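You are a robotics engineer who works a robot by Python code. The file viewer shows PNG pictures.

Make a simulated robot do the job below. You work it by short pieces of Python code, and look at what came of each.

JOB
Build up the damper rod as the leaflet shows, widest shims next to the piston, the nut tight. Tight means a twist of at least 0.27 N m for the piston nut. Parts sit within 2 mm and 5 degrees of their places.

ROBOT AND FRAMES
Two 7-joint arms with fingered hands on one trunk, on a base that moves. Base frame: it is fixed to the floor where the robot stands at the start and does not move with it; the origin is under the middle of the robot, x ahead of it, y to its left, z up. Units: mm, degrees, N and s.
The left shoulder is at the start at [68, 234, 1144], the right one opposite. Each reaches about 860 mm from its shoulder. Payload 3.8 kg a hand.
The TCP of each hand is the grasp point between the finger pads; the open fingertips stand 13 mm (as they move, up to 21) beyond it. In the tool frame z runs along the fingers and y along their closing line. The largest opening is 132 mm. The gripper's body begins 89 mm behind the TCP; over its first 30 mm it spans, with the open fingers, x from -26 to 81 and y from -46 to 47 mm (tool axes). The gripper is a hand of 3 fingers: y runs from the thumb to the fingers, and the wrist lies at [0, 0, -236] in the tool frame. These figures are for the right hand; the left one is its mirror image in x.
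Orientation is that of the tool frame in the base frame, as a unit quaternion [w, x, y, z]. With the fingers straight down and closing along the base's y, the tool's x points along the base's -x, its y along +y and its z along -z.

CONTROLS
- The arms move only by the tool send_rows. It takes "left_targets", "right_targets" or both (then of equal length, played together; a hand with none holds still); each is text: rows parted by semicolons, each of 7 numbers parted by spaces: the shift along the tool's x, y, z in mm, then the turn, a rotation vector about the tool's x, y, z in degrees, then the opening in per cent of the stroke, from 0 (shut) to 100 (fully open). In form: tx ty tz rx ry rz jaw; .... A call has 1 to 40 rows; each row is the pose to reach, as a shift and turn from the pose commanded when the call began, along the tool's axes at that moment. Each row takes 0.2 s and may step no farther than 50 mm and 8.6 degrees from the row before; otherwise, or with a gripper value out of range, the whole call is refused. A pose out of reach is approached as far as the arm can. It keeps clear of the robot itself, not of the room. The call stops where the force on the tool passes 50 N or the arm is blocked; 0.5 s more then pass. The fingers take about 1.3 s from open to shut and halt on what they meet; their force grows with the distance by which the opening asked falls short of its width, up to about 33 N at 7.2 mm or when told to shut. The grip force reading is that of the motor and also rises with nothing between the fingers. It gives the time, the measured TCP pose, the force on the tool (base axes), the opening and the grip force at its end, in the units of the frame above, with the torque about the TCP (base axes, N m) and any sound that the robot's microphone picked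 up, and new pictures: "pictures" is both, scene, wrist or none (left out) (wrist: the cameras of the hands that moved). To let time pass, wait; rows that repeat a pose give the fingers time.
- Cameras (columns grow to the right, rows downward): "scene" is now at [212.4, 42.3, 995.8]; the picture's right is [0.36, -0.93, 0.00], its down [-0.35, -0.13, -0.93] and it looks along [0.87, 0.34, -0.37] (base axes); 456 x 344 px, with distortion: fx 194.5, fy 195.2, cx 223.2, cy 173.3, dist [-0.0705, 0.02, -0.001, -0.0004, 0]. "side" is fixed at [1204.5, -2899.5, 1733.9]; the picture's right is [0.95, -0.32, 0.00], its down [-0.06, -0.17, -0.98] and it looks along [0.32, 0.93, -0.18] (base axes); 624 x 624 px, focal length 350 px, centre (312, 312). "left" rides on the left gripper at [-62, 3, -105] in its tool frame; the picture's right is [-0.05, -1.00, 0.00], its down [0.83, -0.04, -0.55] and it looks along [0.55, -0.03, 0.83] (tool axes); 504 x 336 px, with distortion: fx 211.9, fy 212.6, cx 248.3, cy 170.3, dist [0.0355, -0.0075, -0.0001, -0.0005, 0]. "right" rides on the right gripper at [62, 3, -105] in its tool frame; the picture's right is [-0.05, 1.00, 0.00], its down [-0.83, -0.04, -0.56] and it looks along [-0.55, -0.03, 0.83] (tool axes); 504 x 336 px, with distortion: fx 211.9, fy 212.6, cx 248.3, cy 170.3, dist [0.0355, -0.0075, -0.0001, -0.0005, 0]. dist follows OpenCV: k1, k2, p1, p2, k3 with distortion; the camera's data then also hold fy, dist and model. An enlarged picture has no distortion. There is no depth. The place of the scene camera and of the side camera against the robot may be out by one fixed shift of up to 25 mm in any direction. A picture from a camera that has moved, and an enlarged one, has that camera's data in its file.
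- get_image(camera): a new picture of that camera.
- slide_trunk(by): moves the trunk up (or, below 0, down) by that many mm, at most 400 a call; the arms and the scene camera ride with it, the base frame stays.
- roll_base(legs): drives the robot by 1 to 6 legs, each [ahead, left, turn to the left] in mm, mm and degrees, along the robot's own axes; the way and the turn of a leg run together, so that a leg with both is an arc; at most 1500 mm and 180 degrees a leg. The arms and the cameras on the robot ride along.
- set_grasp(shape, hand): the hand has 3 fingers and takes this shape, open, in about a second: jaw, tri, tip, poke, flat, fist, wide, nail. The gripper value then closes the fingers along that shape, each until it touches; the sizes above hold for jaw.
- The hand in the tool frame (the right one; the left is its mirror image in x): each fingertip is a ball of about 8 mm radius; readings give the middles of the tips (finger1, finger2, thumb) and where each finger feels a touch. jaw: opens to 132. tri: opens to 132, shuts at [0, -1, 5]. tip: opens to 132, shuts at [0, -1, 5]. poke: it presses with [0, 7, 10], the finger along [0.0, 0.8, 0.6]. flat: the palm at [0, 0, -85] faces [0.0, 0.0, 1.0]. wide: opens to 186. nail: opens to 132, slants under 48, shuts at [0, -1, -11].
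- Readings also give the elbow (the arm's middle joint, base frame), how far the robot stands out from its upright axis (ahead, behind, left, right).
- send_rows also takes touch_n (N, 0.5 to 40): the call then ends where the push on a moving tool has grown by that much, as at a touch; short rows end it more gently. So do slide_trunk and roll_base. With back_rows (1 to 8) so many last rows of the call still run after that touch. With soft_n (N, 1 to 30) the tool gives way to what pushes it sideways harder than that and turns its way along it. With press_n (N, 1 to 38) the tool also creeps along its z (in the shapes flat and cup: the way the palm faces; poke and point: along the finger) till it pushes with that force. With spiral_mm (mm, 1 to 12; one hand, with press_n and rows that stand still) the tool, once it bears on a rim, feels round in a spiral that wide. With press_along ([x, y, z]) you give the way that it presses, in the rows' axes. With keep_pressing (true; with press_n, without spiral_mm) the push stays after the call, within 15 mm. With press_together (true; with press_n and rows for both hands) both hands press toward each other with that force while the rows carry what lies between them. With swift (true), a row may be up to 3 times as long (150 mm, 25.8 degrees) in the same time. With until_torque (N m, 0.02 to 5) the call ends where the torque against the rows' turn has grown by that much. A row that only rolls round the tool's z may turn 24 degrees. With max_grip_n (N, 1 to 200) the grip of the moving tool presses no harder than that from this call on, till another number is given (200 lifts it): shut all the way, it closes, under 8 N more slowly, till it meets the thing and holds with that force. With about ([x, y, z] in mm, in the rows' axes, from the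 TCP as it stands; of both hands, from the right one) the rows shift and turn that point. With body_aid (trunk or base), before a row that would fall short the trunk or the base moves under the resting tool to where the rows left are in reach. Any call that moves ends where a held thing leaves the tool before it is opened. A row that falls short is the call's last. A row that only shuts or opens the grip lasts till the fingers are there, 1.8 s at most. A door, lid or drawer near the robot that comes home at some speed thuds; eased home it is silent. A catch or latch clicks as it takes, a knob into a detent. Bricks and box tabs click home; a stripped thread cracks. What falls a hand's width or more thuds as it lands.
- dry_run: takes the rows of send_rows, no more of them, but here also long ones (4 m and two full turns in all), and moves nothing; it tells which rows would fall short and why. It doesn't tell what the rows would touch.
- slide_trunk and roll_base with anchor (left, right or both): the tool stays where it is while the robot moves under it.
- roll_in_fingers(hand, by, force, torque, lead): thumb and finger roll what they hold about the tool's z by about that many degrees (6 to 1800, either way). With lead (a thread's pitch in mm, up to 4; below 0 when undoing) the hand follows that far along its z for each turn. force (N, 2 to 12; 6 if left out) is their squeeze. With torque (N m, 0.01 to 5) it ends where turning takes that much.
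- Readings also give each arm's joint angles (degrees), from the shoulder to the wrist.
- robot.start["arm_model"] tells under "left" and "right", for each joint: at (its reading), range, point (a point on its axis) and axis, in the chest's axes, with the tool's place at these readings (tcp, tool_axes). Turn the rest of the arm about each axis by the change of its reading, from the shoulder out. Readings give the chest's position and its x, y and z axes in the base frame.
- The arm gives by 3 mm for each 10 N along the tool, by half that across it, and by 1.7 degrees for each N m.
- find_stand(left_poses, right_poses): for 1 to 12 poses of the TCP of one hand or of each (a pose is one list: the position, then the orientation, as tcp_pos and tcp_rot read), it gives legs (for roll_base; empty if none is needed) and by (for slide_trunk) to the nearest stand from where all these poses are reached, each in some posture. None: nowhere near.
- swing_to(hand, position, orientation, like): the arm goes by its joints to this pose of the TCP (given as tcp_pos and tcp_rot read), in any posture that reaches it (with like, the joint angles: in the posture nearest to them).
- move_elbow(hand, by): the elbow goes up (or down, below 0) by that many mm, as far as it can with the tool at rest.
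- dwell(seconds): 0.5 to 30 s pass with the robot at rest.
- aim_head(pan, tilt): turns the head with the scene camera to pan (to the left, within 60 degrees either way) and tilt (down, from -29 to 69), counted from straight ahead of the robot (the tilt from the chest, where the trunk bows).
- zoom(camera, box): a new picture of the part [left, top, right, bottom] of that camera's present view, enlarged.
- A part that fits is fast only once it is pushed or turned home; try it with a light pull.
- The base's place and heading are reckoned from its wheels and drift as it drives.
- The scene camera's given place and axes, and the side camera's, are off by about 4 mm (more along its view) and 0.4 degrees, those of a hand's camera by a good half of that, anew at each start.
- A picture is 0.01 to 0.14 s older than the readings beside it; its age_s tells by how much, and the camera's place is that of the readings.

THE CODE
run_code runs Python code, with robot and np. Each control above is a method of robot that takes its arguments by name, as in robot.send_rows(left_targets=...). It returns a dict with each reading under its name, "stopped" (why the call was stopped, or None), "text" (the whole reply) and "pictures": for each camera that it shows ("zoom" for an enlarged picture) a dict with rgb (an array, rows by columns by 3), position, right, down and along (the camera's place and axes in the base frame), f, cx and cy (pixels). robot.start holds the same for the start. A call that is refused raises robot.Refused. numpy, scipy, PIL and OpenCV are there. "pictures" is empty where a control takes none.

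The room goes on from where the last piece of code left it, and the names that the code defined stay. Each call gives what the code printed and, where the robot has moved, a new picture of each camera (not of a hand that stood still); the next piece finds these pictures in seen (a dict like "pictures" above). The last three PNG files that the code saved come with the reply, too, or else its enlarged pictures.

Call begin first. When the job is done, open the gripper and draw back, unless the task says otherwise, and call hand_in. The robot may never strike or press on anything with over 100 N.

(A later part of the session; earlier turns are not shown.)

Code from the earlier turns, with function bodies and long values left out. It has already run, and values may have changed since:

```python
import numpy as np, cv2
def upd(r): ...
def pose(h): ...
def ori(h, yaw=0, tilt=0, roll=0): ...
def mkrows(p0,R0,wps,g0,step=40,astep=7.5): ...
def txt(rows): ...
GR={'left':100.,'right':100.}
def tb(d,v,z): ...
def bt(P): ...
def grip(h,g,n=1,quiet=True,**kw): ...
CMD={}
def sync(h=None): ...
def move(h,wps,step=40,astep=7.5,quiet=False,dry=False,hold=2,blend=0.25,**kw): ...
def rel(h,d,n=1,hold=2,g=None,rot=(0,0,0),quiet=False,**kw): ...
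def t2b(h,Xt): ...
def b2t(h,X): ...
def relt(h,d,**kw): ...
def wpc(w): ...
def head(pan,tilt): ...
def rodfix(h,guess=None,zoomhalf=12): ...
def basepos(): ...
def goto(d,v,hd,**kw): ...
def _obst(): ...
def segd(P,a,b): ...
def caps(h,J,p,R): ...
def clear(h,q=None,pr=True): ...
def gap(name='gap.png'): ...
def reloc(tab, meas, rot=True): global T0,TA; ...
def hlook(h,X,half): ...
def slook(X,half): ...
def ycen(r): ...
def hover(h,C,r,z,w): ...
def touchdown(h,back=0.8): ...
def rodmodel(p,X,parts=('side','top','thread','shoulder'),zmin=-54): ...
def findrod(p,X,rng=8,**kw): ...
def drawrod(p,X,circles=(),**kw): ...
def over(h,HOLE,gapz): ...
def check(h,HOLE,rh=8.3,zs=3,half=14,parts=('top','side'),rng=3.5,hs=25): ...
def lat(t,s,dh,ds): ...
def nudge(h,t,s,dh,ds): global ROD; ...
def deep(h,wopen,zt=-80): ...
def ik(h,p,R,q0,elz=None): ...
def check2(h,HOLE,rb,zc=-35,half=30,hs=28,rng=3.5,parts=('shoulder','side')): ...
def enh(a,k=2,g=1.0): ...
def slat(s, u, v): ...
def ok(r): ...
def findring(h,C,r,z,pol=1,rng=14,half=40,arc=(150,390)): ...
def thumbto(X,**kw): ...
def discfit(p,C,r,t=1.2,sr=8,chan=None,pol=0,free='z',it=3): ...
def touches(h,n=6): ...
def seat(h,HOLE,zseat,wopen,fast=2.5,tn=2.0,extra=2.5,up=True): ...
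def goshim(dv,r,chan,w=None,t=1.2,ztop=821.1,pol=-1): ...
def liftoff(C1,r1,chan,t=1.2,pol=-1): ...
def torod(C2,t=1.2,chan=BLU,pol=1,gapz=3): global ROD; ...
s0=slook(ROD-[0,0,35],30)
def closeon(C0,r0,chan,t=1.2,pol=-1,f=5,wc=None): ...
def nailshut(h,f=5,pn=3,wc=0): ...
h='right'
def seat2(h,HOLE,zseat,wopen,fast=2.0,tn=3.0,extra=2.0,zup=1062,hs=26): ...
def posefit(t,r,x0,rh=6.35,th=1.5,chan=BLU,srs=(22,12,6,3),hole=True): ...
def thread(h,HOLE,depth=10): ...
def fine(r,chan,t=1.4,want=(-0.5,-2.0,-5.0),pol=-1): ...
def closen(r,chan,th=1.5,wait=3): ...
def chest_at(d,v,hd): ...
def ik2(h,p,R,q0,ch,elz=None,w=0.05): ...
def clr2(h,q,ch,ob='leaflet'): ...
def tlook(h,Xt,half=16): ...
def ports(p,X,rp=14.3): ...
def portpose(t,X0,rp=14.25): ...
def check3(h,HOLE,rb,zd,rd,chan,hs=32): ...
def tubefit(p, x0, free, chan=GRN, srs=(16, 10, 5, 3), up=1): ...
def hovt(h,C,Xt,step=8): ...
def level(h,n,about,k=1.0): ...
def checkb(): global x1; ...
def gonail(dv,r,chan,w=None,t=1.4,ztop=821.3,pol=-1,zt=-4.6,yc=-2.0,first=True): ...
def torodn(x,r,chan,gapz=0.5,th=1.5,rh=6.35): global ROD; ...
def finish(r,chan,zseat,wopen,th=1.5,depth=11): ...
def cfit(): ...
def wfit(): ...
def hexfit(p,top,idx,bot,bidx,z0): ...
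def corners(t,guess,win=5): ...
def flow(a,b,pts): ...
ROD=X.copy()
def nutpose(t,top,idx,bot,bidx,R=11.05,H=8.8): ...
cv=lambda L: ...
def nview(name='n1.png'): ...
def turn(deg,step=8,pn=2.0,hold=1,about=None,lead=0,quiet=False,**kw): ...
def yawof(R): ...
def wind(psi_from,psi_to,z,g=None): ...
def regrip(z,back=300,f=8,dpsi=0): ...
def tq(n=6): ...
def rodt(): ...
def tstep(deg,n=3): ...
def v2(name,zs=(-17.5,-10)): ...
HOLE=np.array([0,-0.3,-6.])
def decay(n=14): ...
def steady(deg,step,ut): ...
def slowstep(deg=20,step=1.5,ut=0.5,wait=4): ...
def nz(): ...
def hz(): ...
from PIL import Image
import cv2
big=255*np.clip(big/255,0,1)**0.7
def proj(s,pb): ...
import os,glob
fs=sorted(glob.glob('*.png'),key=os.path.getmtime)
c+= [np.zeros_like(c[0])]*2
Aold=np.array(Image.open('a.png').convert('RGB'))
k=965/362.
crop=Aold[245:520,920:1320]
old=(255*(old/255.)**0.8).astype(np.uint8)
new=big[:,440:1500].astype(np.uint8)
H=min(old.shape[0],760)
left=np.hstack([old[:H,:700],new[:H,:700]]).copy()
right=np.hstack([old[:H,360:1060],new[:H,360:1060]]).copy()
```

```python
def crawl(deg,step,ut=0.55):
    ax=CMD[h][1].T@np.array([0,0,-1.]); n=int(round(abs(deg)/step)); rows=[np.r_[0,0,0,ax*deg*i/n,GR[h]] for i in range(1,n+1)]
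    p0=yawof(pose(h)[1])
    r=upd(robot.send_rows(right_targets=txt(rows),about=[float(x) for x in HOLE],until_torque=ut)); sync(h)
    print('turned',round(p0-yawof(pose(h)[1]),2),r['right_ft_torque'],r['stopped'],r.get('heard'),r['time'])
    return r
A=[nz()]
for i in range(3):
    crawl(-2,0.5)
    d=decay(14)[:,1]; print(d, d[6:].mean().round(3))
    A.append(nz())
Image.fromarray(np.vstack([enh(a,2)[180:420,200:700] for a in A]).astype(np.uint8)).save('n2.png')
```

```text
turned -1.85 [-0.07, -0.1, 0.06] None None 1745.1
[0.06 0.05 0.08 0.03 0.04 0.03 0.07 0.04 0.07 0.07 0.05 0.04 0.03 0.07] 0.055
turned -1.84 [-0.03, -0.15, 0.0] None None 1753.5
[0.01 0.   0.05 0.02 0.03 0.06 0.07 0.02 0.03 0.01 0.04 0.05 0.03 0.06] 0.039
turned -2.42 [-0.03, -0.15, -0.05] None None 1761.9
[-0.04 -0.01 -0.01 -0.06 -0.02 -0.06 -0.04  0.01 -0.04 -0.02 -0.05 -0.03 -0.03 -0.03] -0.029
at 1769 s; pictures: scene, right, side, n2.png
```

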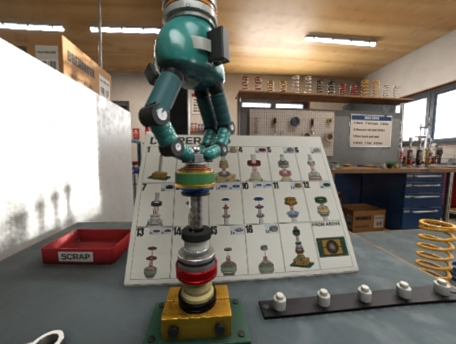

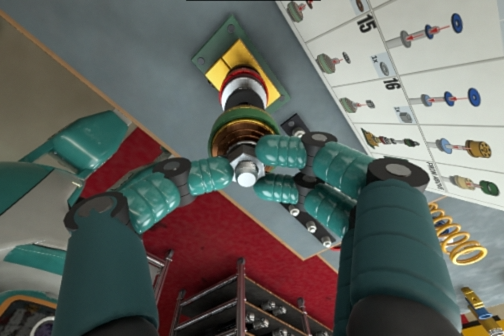

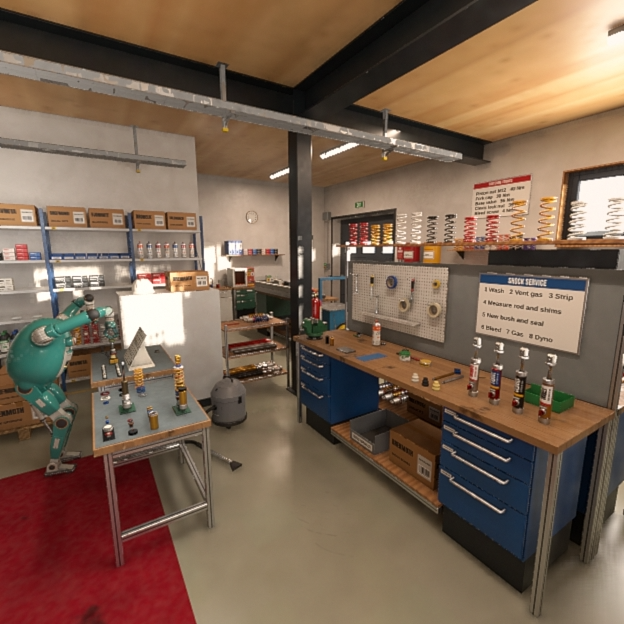

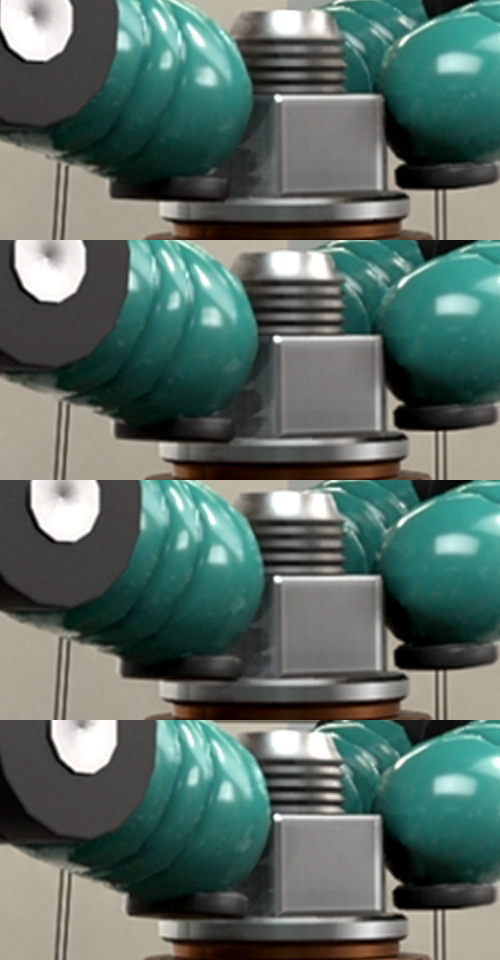

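```python
def edge():
    s=slook([ROD[0],ROD[1],1013],12); g=s['rgb'].astype(float).mean(2)
    return s,g
s,g=edge()
print(s['f'],s['cx'],s['cy'])
prof=g[150:178].mean(0)
print(np.round(prof[225:305]).astype(int))
def ang():
    R_=pose(h)[1]; return yawof(R_)
def snap(tag,r):
    s,g=edge(); prof=g[150:178].mean(0); d=np.abs(np.diff(prof))
    t=tlook(h,[0,-1,-10],18)['rgb']
    REC.append(dict(tag=tag,t=r['time'],T=r['right_ft_torque'][2],psi=ang(),q7=r['right_joint angles'][6],prof=prof,cx=s['cx'],f=s['f'],tips=r['right_fingertips'],gf=r['right_finger_force'],B=t,A=s['rgb'],F=r['right_force']))
    print(tag,r['time'],'T',r['right_ft_torque'][2],'psi',round(ang(),2),'q7',r['right_joint angles'][6],'tips',r['right_fingertips'],r['right_finger_force'],r['right_force'])
REC=[]
r=upd(robot.dwell(seconds=0.5)); snap('start',r)
r=crawl(5,0.5); snap('fwd5',r)
r=crawl(2,0.25); snap('fwd7',r)
r=crawl(5,0.25); snap('fwd12',r)
for i in range(7):
    r=upd(robot.dwell(seconds=0.5)); snap('rest',r)
r=upd(robot.dwell(seconds=10)); snap('rest10',r)
```

```text
1155.7 409.4 250.9
[ 53  51  48  47  45  44  42  40  38  43  51  59  74  86  81  93 114 115 111 109 110 111 112 112 114 114 114 113 113 114 114 114 114 115 115 115 115
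 115 115 116 116 116 116 116 116 116 117 116 117 118 118 117 117 118 118 119 118 118 118 118 119 118 144 165 149 109  63  59  74  75  66  52  38  28
  23  19  16  13  14  18]
start 1769.5 T -0.02 psi -126.97 q7 110.6 tips [[12.6, 12.5, -10.0], [-12.3, 10.6, -10.2], [0.3, -15.9, -11.6]] 32.4 [-2.6, -2.6, 3.7]
turned 4.74 [-0.01, -0.12, 0.29] None None 1771.7
fwd5 1771.7 T 0.29 psi -131.71 q7 115.1 tips [[12.6, 12.5, -10.0], [-12.3, 10.6, -10.2], [0.3, -15.9, -11.6]] 31.8 [-2.1, -1.7, 2.4]
turned 1.85 [-0.02, -0.14, 0.23] None None 1773.3
fwd7 1773.3 T 0.23 psi -133.56 q7 116.6 tips [[12.6, 12.5, -10.0], [-12.3, 10.6, -10.2], [0.3, -15.9, -11.6]] 31.7 [-1.3, -0.8, 0.2]
turned 5.08 [-0.04, -0.1, 0.28] None None 1777.4
fwd12 1777.4 T 0.28 psi -138.63 q7 121.9 tips [[12.6, 12.5, -10.0], [-12.3, 10.6, -10.2], [0.3, -15.9, -11.6]] 31.8 [0.6, 0.4, 1.3]
rest 1777.9 T 0.2 psi -138.79 q7 122.0 tips [[12.6, 12.5, -10.0], [-12.3, 10.6, -10.2], [0.3, -15.9, -11.6]] 32.3 [0.0, 0.7, 0.1]
rest 1778.4 T 0.18 psi -138.79 q7 122.0 tips [[12.6, 12.5, -10.0], [-12.3, 10.6, -10.2], [0.3, -15.9, -11.6]] 31.5 [0.7, 0.1, 0.5]
rest 1778.9 T 0.15 psi -138.89 q7 122.1 tips [[12.6, 12.5, -10.0], [-12.3, 10.6, -10.2], [0.3, -15.9, -11.6]] 31.7 [-1.4, -0.7, -0.5]
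rest 1779.5 T 0.13 psi -138.89 q7 122.1 tips [[12.6, 12.5, -10.0], [-12.3, 10.6, -10.2], [0.3, -15.9, -11.6]] 32.1 [0.4, -0.6, -0.8]
rest 1780.0 T 0.11 psi -138.89 q7 122.1 tips [[12.6, 12.5, -10.0], [-12.3, 10.6, -10.2], [0.3, -15.9, -11.6]] 32.0 [-0.2, 0.2, -0.2]
rest 1780.5 T 0.09 psi -139.04 q7 122.1 tips [[12.6, 12.5, -10.0], [-12.3, 10.6, -10.2], [0.3, -15.9, -11.6]] 32.1 [-0.4, 0.1, 0.9]
rest 1781.0 T 0.09 psi -139.04 q7 122.2 tips [[12.6, 12.5, -10.0], [-12.3, 10.6, -10.2], [0.3, -15.9, -11.6]] 31.7 [0.1, 0.0, 0.2]
rest10 1791.0 T 0.07 psi -139.04 q7 122.2 tips [[12.6, 12.5, -10.0], [-12.3, 10.6, -10.2], [0.3, -15.9, -11.6]] 32.6 [-0.5, -1.1, 0.8]
at 1791 s; pictures: scene, right, side, 2818_zoom.png, 2821_zoom.png, 2823_zoom.png
```

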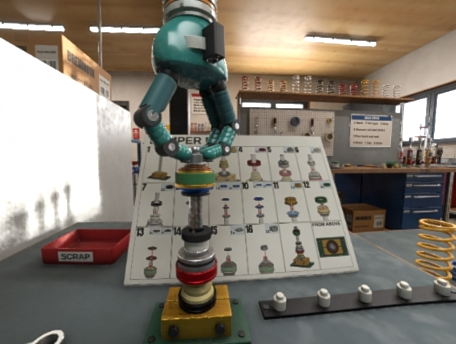

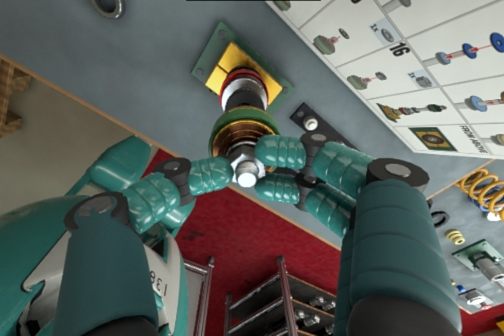

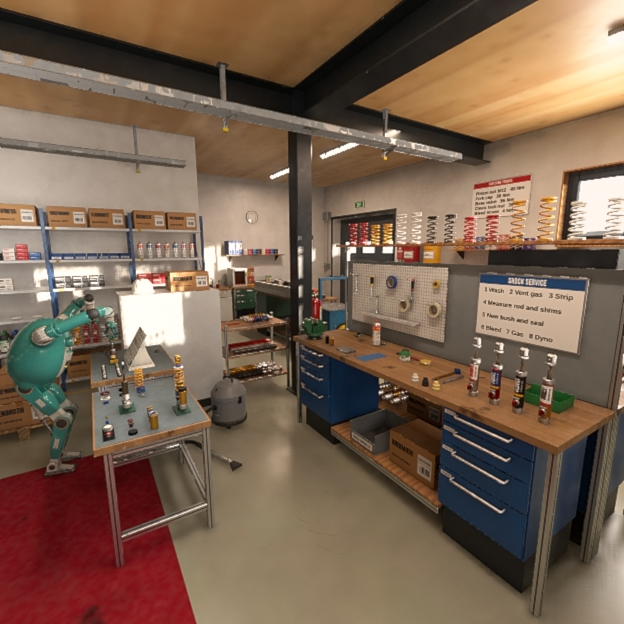

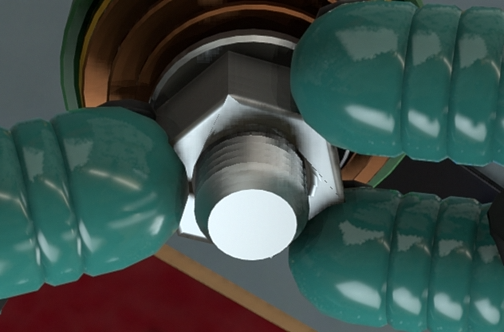

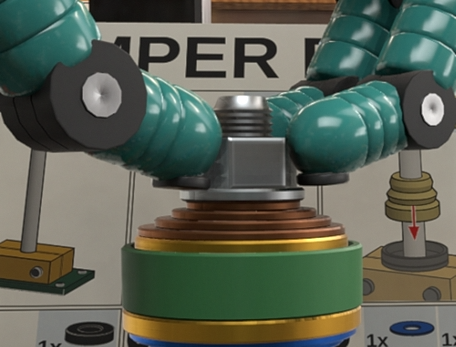

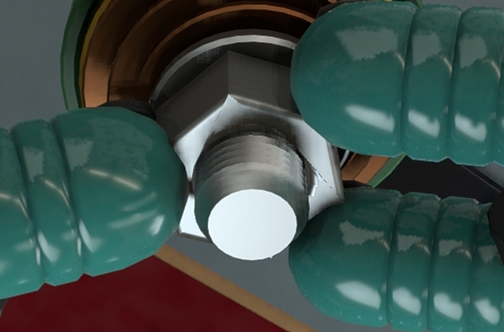

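```python
def sub(prof,lo,hi,sign):
    d=sign*np.diff(prof)[lo:hi]; i=np.argmax(d); w=np.clip(d[max(i-2,0):i+3],0,None); x=np.arange(max(i-2,0),max(i-2,0)+len(w))
    return lo+0.5+(w*x).sum()/w.sum()
for R_ in REC:
    A=R_['A'].astype(float).mean(2)
    p=A[142:152].mean(0)
    e1=sub(p,226,246,1); e2=sub(R_['prof'],280,300,-1)
    band=sub(A[270:290].mean(0),350,375,1)
    print(R_['tag'],R_['T'],round(R_['psi'],2),'edge',round(e1-band+362,2),round(e2-band+362,2),'band',round(band,2))
Image.fromarray(np.hstack([np.vstack([cv2.resize(REC[i]['A'][125:205,190:310],None,fx=4,fy=4,interpolation=cv2.INTER_CUBIC) for i in ii]) for ii in ((0,1,2),(3,6,11))])).save('n2.png')
```

```text
start -0.02 -126.97 edge 239.17 292.36 band 359.47
fwd5 0.29 -131.71 edge 240.9 291.47 band 359.88
fwd7 0.23 -133.56 edge 239.48 290.83 band 359.97
fwd12 0.28 -138.63 edge 220.78 273.96 band 373.43
rest 0.2 -138.79 edge 219.94 273.23 band 374.04
rest 0.18 -138.79 edge 229.39 287.42 band 359.79
rest 0.15 -138.89 edge 229.43 287.41 band 359.74
rest 0.13 -138.89 edge 229.4 287.36 band 359.74
rest 0.11 -138.89 edge 233.64 287.29 band 359.75
rest 0.09 -139.04 edge 233.51 287.24 band 359.79
rest 0.09 -139.04 edge 233.6 287.26 band 359.76
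rest10 0.07 -139.04 edge 233.53 287.11 band 359.81
at 1791 s; pictures: n2.png
```

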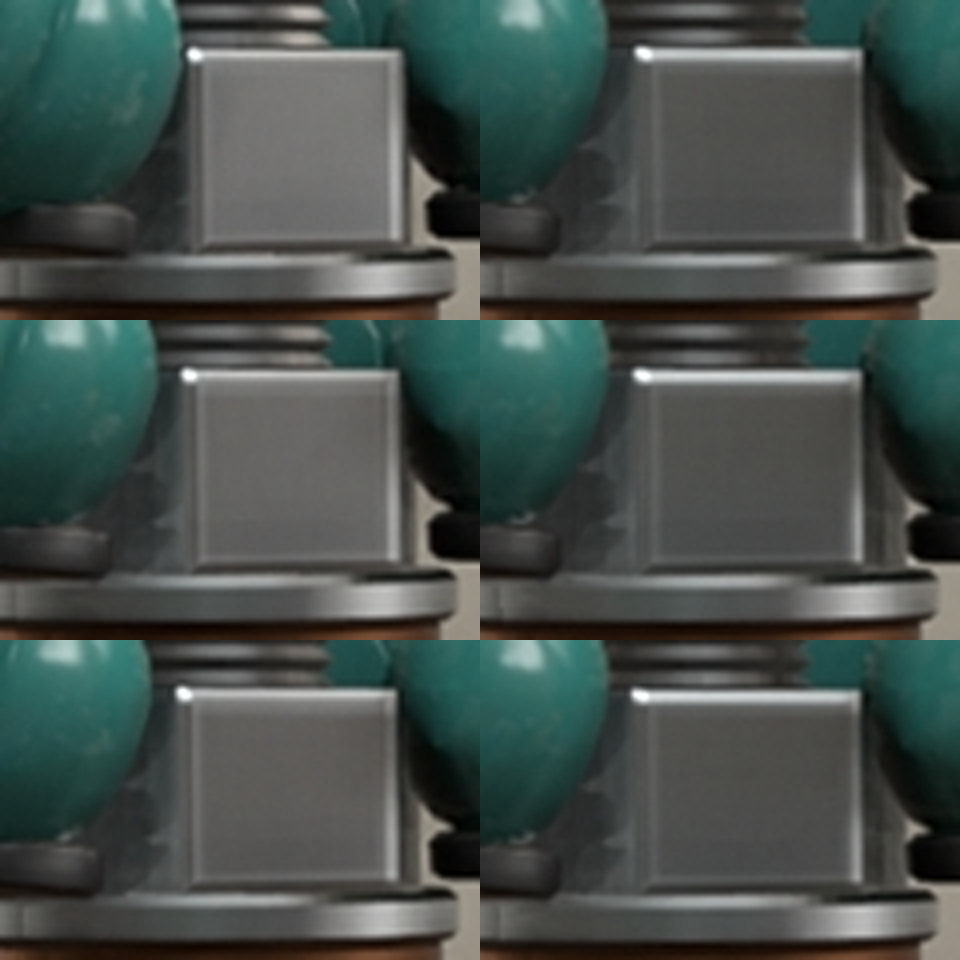

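```python
o=cv2.resize(old[400:733,380:680],None,fx=2.4,fy=2.4,interpolation=cv2.INTER_CUBIC)
n_=cv2.resize(new[400:733,380:680],None,fx=2.4,fy=2.4,interpolation=cv2.INTER_CUBIC)
Image.fromarray(np.hstack([o,n_])).save('n0.png')
v=s0['rgb']; print(s0['f'],bt(s0['position']))
Image.fromarray(cv2.resize(v[100:330,140:350],None,fx=5,fy=5,interpolation=cv2.INTER_CUBIC)).save('n1.png')
```

```text
898.4 [   9.1   391.59 1019.56]
at 1791 s; pictures: n0.png, n1.png
```

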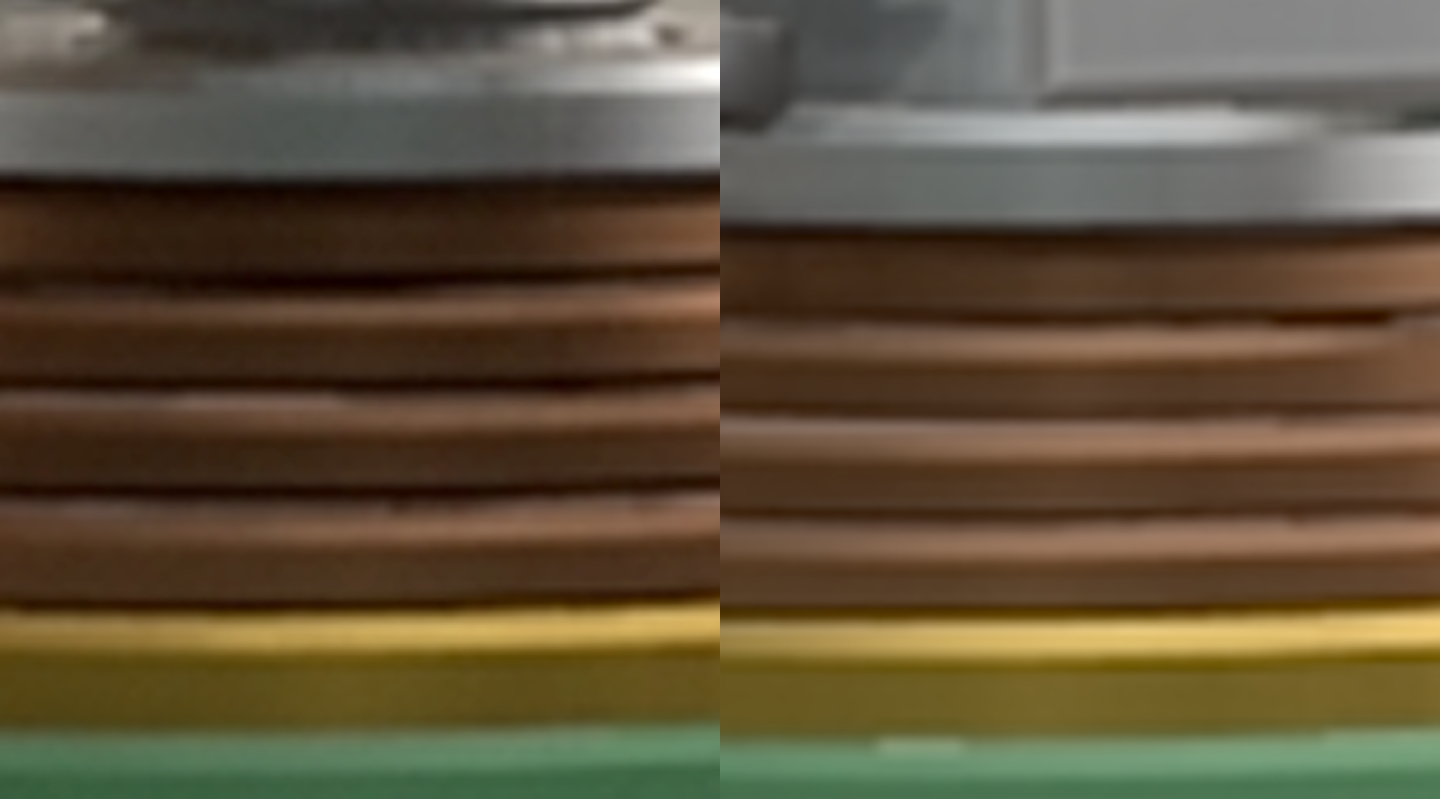

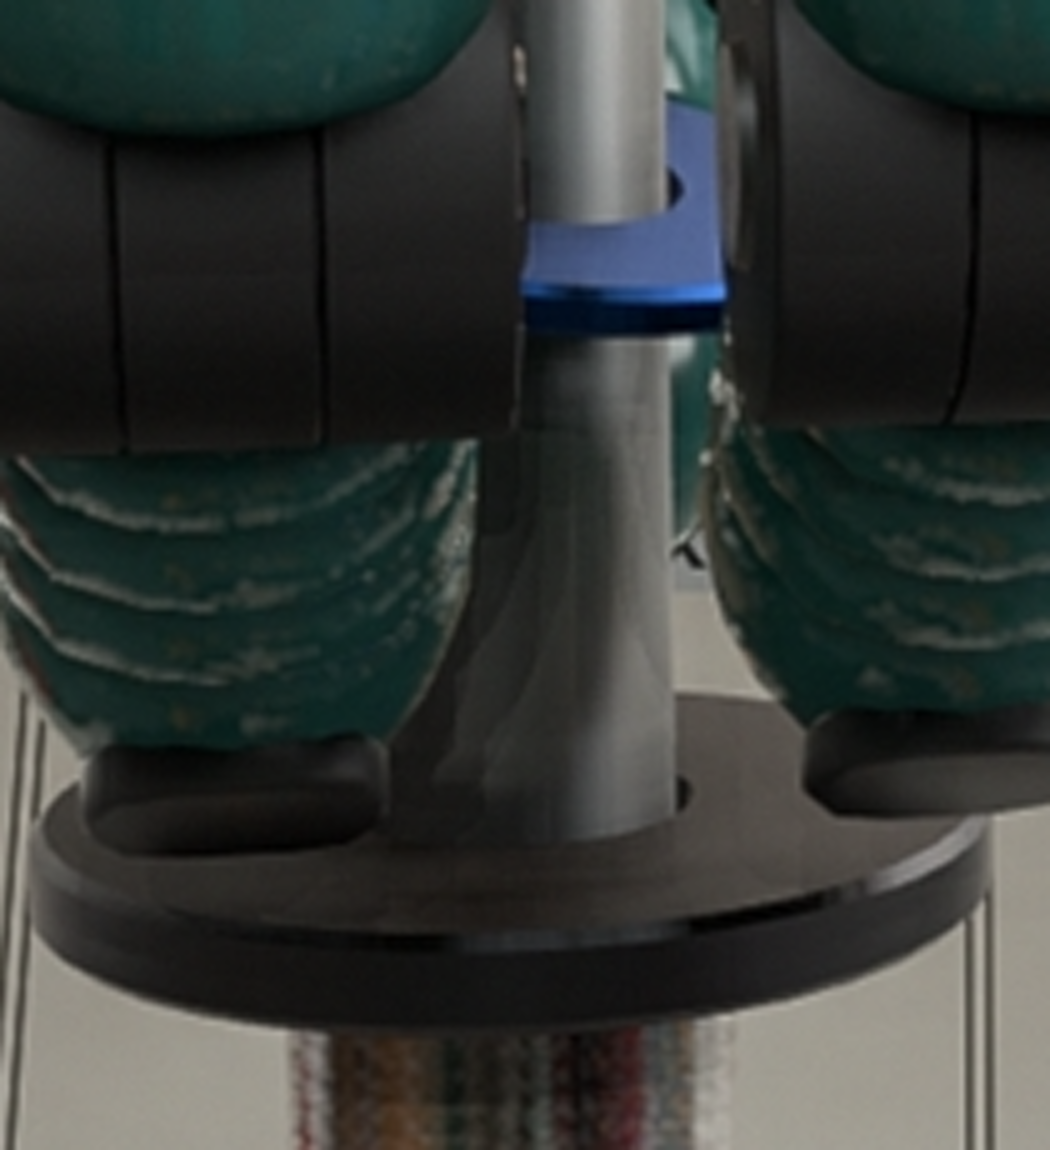

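```python
z1=robot.zoom(camera='scene',box=[272,218,348,276])['pictures']['zoom']
z2=robot.zoom(camera='scene',box=[212,220,288,278])['pictures']['zoom']
Image.fromarray(np.hstack([cv2.resize(z['rgb'],None,fx=1.7,fy=1.7,interpolation=cv2.INTER_CUBIC) for z in (z2,z1)])).save('n0.png')
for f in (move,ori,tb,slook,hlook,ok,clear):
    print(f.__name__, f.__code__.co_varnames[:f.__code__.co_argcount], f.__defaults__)
print(z1['position'],z1['along'],z1['right'],z1['down'],z1['f'],z1['cx'],z1['cy'])
```

```text
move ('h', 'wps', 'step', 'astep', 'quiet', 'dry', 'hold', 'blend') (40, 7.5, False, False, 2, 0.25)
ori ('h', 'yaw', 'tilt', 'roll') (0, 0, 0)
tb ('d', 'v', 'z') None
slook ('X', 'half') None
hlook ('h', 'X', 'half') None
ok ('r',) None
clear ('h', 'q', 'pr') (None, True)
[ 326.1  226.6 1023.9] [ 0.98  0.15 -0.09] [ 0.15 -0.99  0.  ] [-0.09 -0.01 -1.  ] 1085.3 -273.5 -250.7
at 1791 s; pictures: n0.png
```

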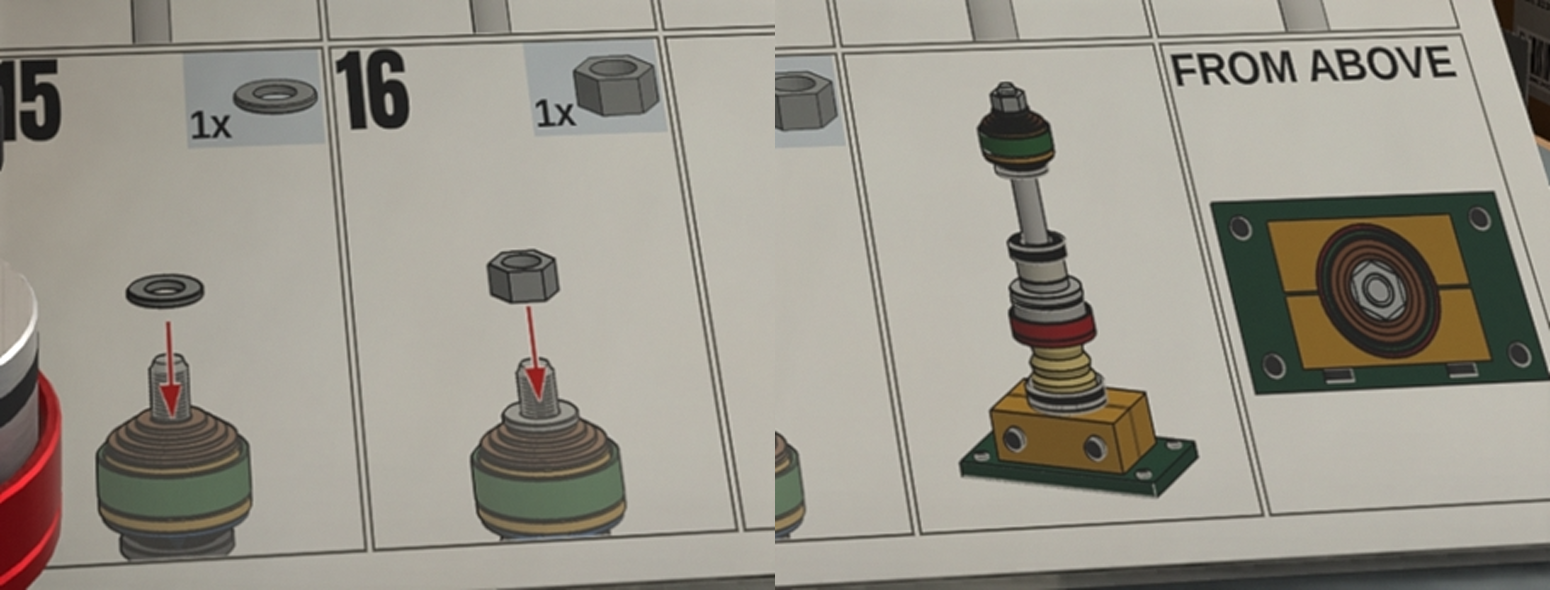

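```python
Z=[robot.zoom(camera='scene',box=[236,232,304,284])['pictures']['zoom'] for i in range(8)]
print(Z[0]['f'],Z[0]['cx'],Z[0]['cy'])
Mz=np.mean([z['rgb'].astype(float) for z in Z],0)
c=Mz[50:290,120:300]
c=cv2.resize(c,None,fx=5,fy=5,interpolation=cv2.INTER_LANCZOS4)
c=255*np.clip(c/190,0,1)**0.8
c=c.astype(np.uint8).copy()
for y in range(0,c.shape[0],50):
    cv2.line(c,(0,y),(20,y),(255,0,0),1); cv2.putText(c,str(y),(22,y+5),cv2.FONT_HERSHEY_SIMPLEX,0.5,(255,0,0),1)
Image.fromarray(c).save('n0.png')
```

```text
1219.9 -74.8 -369.6
at 1791 s; pictures: n0.png
```

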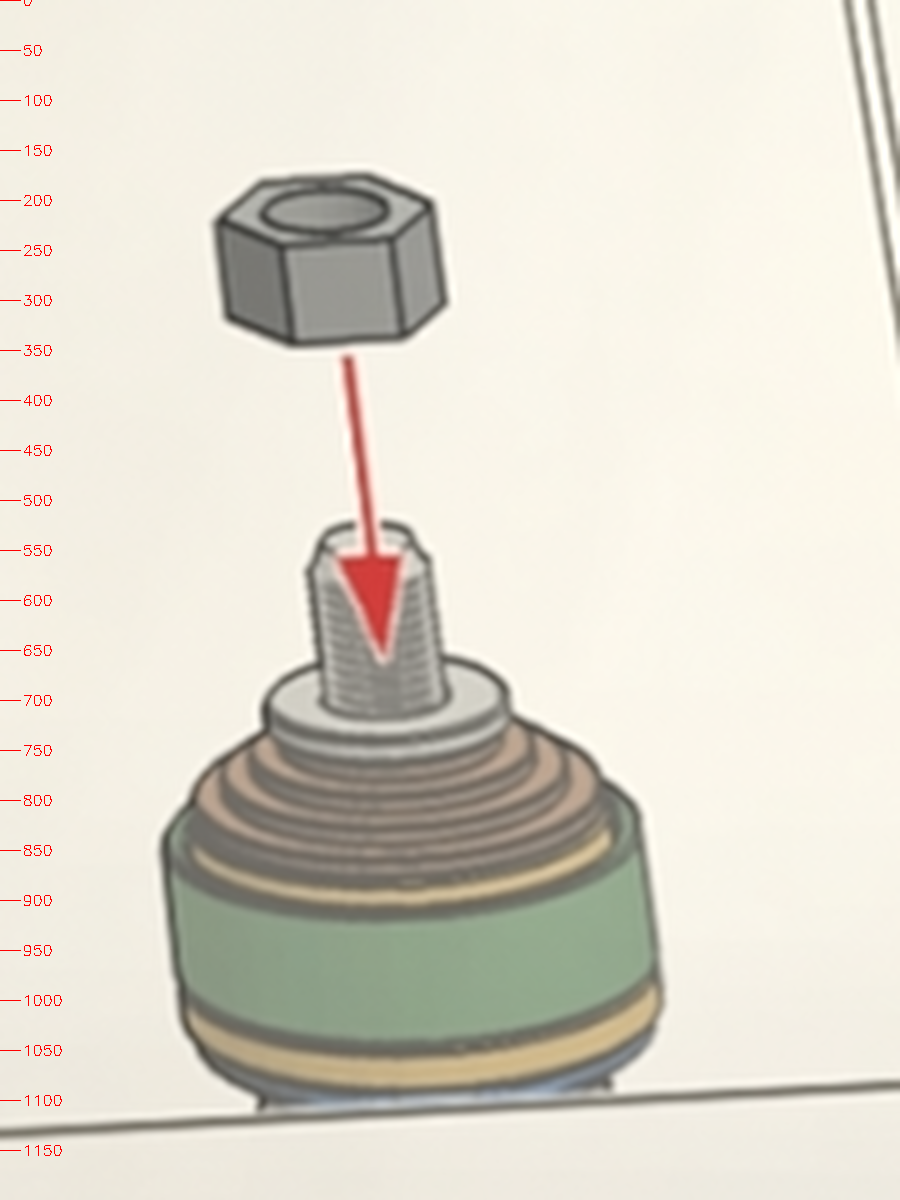

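```python
PS=robot.get_image(camera='scene')['pictures']['scene']; PR=robot.get_image(camera='right')['pictures']['right']; PL=robot.get_image(camera='left')['pictures']['left']
print({k:v for k,v in PR.items() if k!='rgb'})
Image.fromarray(cv2.resize(PR['rgb'][0:168,330:504],None,fx=5,fy=5,interpolation=cv2.INTER_CUBIC)).save('n0.png')
Image.fromarray(cv2.resize(PS['rgb'][120:300,200:380],None,fx=5,fy=5,interpolation=cv2.INTER_CUBIC)).save('n1.png')
Image.fromarray(cv2.resize(PL['rgb'],None,fx=2,fy=2,interpolation=cv2.INTER_CUBIC)).save('n2.png')
print(bt(PR['position']),bt(PS['position']),bt(PL['position']),ROD, tb(0,0,0),tb(100,0,0),tb(0,100,0))
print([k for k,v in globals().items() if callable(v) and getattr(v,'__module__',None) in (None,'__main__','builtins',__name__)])
```

```text
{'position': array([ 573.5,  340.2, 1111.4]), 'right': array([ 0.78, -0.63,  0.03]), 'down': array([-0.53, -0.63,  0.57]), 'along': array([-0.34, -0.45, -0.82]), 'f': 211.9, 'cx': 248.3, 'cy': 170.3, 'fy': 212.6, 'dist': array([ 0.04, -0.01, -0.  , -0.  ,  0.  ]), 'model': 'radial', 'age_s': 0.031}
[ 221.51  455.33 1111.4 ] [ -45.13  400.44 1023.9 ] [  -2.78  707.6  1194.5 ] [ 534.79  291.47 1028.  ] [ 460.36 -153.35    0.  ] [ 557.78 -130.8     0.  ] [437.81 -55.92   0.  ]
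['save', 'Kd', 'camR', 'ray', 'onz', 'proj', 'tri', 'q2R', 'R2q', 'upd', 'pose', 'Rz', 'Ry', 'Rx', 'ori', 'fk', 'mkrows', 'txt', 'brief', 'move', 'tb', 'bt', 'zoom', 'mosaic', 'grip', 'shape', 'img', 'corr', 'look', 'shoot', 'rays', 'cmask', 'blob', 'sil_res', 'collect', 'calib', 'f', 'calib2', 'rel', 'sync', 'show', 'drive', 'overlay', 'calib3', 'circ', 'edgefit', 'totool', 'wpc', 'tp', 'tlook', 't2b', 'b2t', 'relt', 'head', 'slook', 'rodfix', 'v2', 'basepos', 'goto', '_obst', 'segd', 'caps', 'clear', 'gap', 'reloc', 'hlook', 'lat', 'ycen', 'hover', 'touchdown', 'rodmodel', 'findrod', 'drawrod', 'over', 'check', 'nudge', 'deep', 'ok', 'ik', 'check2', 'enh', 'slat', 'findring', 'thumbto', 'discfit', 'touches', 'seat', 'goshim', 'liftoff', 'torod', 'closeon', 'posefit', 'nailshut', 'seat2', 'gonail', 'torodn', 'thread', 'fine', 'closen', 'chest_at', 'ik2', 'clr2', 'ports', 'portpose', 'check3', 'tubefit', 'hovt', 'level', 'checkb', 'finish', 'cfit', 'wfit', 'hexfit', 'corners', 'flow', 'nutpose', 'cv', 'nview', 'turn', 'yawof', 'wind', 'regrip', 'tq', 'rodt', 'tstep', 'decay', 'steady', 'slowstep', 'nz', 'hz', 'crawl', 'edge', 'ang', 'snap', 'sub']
at 1791 s; pictures: n0.png, n1.png, n2.png
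```

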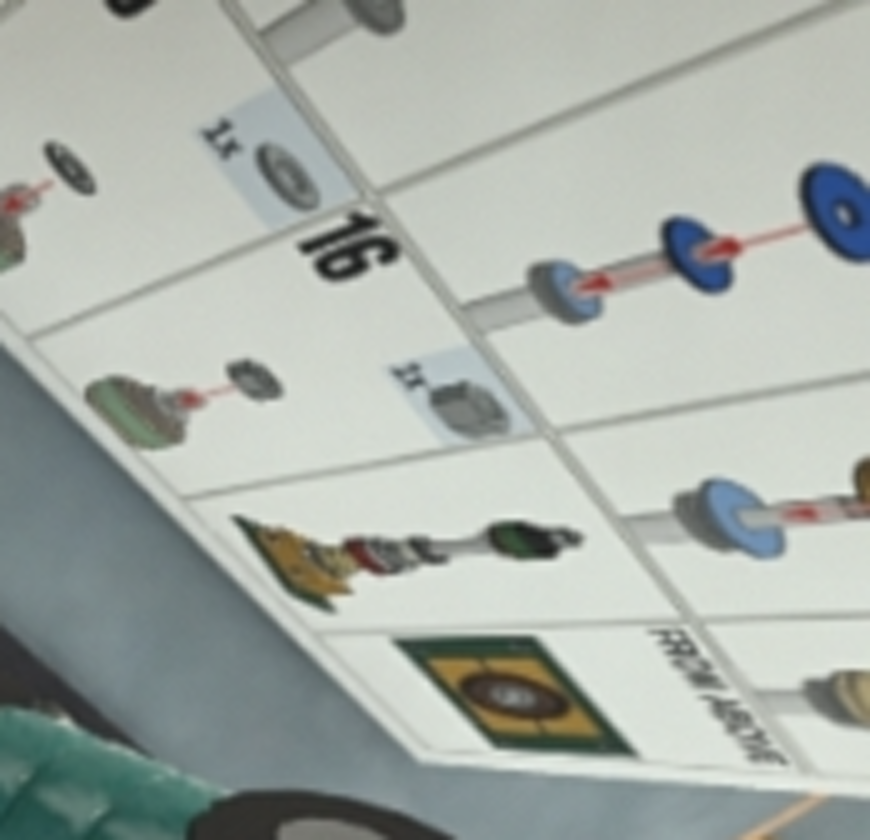

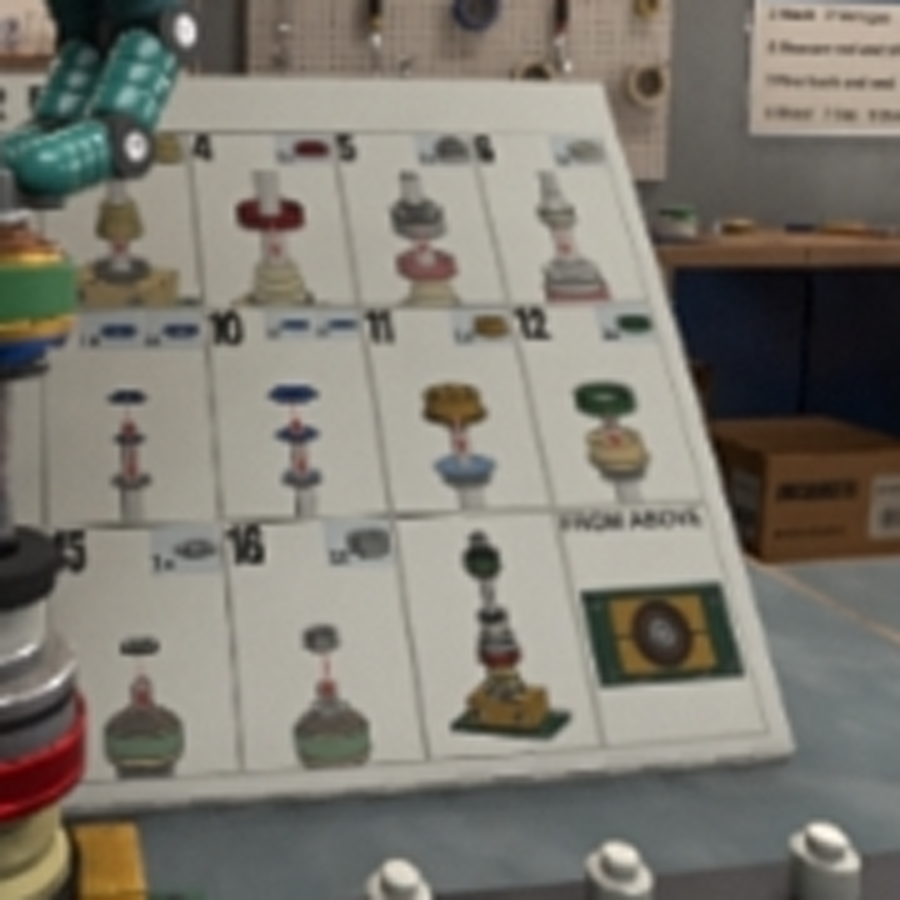

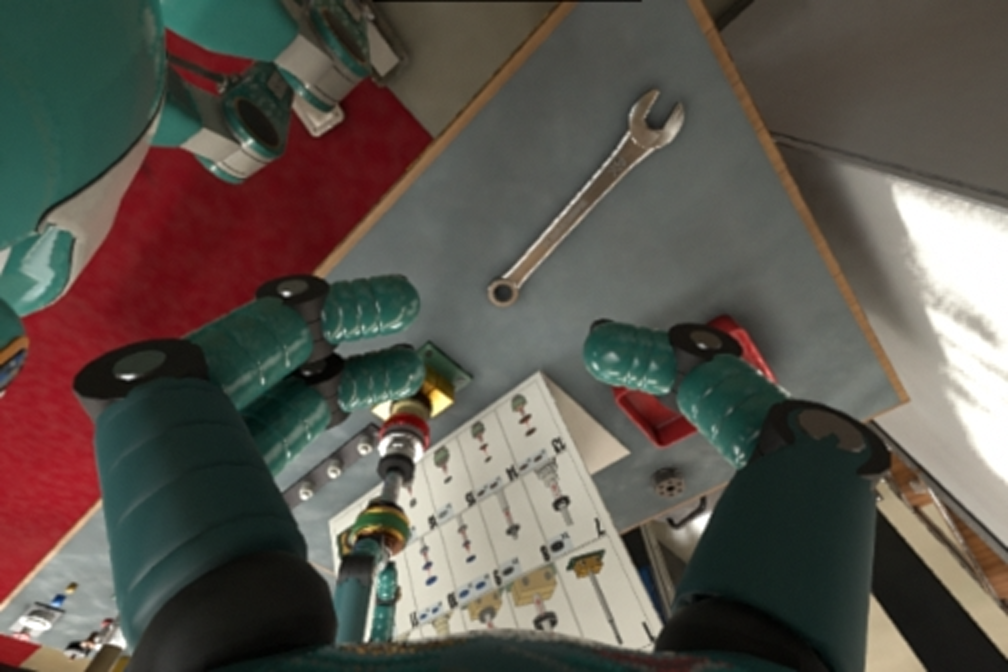

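```python
def proj(p,X):
    X=np.asarray(X,float); d=(X-p['position']); x=(d@p['right'])/(d@p['along']); y=(d@p['down'])/(d@p['along'])
    if p.get('dist') is not None and np.any(p['dist']):
        k1,k2,p1_,p2_,k3=p['dist']; r2=x*x+y*y; q=1+k1*r2+k2*r2**2+k3*r2**3
        x,y=x*q+2*p1_*x*y+p2_*(r2+2*x*x), y*q+p1_*(r2+2*y*y)+2*p2_*x*y
    return np.stack([p['cx']+p['f']*x,p['cy']+p.get('fy',p['f'])*y],-1)
def uray(p,u):
    K=np.array([[p['f'],0,p['cx']],[0,p.get('fy',p['f']),p['cy']],[0,0,1.]])
    x=cv2.undistortPoints(np.array([[u]],float),K,np.array(p.get('dist',np.zeros(5)),float))[0,0]
    d=p['along']+x[0]*p['right']+x[1]*p['down']; return np.array(p['position'],float),d/np.linalg.norm(d)
def tri2(obs):
    A_=np.zeros((3,3)); b_=np.zeros(3)
    for p,u in obs:
        o_,d=uray(p,u); P_=np.eye(3)-np.outer(d,d); A_+=P_; b_+=P_@o_
    return np.linalg.solve(A_,b_)
ur=[(403.6,39.0),(439.6,86.0),(468.0,123.6),(335.6,67.6),(366.0,99.2),(392.8,126.4)]
us=[(244.0,224.2),(278.0,222.4),(311.0,221.2),(248.2,274.0),(285.0,271.4),(320.4,268.8)]
GP=np.array([tri2([(PR,a),(PS,b)]) for a,b in zip(ur,us)])
for X in GP: print(bt(X), X)
cen=GP.mean(0); nrm=np.linalg.svd(GP-cen)[2][2]; nrm*=np.sign(nrm[2]); print(nrm, np.array(bt(cen+nrm*100))-bt(cen))
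print(CMD[h][0],bt(CMD[h][0]),ori(h,0),ori(h,90))
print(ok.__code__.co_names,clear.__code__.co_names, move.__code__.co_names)
```

```text
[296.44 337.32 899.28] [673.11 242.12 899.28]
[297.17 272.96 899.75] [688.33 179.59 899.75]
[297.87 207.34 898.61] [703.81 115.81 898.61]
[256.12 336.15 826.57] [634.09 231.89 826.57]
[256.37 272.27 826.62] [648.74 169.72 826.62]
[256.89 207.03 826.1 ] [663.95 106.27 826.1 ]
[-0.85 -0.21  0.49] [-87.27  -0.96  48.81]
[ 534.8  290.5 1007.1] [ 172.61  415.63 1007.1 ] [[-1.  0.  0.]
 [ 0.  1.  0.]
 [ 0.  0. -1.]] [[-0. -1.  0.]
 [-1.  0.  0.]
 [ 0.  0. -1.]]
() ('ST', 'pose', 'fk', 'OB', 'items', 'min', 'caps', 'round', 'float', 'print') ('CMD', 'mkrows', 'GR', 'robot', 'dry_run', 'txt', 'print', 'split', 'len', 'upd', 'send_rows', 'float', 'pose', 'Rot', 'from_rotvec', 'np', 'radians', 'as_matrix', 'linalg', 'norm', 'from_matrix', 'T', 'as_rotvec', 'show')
at 1791 s; pictures: none, as the robot has not moved
```

```python
A0=nz()
grip(h,wpc(30),n=3); sync(h)
A1=nz()
r=rel(h,[0,0,20],n=3,touch_n=5); sync(h)
print(r['stopped'])
r=rel(h,[0,0,45],n=2); sync(h)
r=upd(robot.dwell(seconds=15))
A2=nz()
Image.fromarray(np.vstack([enh(a,2)[160:440,200:700] for a in (A0,A1,A2)]).astype(np.uint8)).save('n2.png')
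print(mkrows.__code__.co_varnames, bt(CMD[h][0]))
```

```text
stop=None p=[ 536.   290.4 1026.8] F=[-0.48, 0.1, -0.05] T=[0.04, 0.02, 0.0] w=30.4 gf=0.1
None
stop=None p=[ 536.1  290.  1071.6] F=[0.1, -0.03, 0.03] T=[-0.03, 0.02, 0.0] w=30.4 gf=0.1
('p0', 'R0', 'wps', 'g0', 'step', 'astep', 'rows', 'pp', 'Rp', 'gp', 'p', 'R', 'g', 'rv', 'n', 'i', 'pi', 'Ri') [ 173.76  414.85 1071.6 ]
at 1810 s; pictures: scene, right, side, n2.png
```

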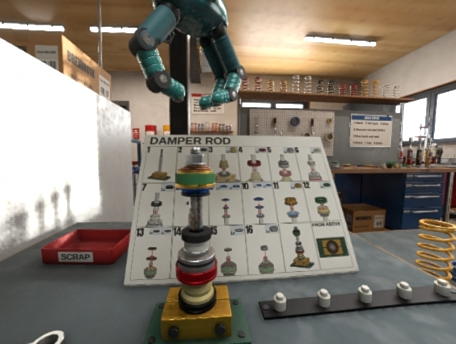

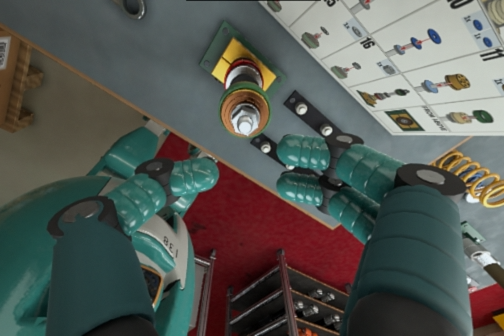

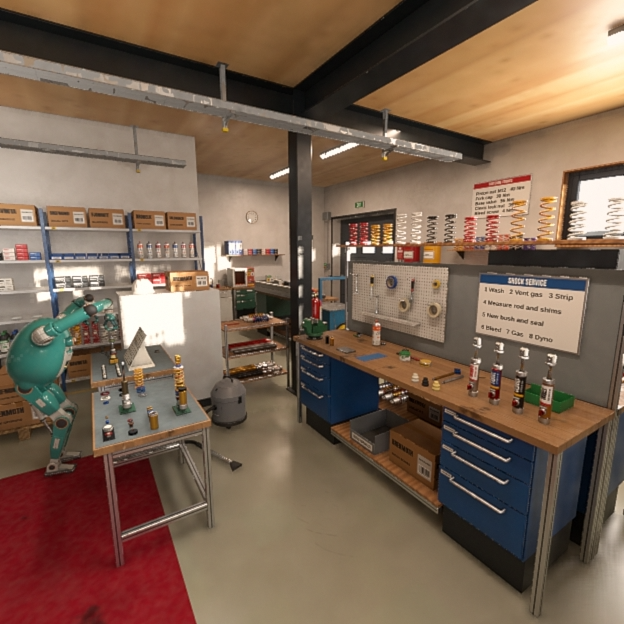

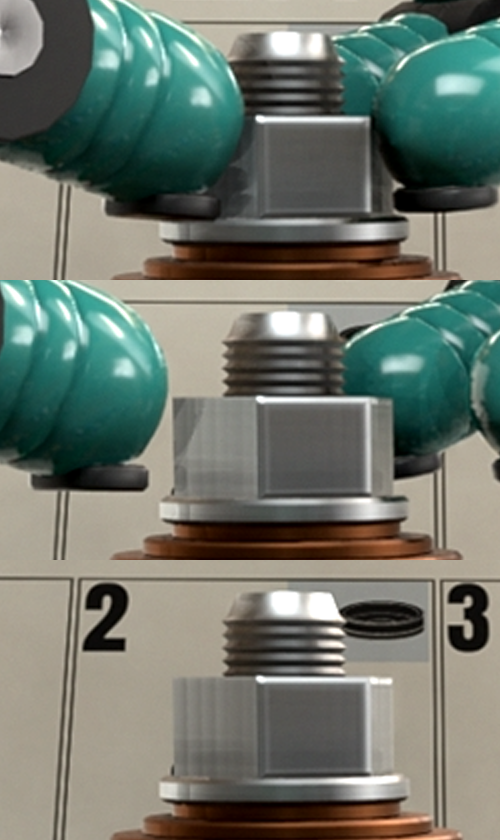

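```python
def avg(fn,n=8):
    L_=[fn() for i in range(n)]; d=dict(L_[0]); d['rgb']=np.mean([x['rgb'].astype(float) for x in L_],0); return d
CL=avg(lambda: slook([ROD[0],ROD[1],998],13))
def up4(d,gam=0.7): return (255*np.clip(cv2.resize(d['rgb'],None,fx=4,fy=4,interpolation=cv2.INTER_CUBIC)/255,0,1)**gam).astype(np.uint8)
Image.fromarray(up4(CL)[:,440:1500]).save('n0.png')
g_=GR[h]
W=[(tb(175,400,1080),ori(h,-60),g_),(tb(180,330,1080),ori(h,13),g_),(tb(190,240,1060),ori(h,13),g_)]
move(h,W,dry=True)
W2=W+[(tb(200,240,905),ori(h,13),g_)]
move(h,W2,dry=True)
print(yawof(ori(h,13)),yawof(CMD[h][1]))
```

```text
every row is in reach
every row is in reach
-0.031059321501315296 -139.19591096689595
at 1810 s; pictures: scene, side, n0.png
```

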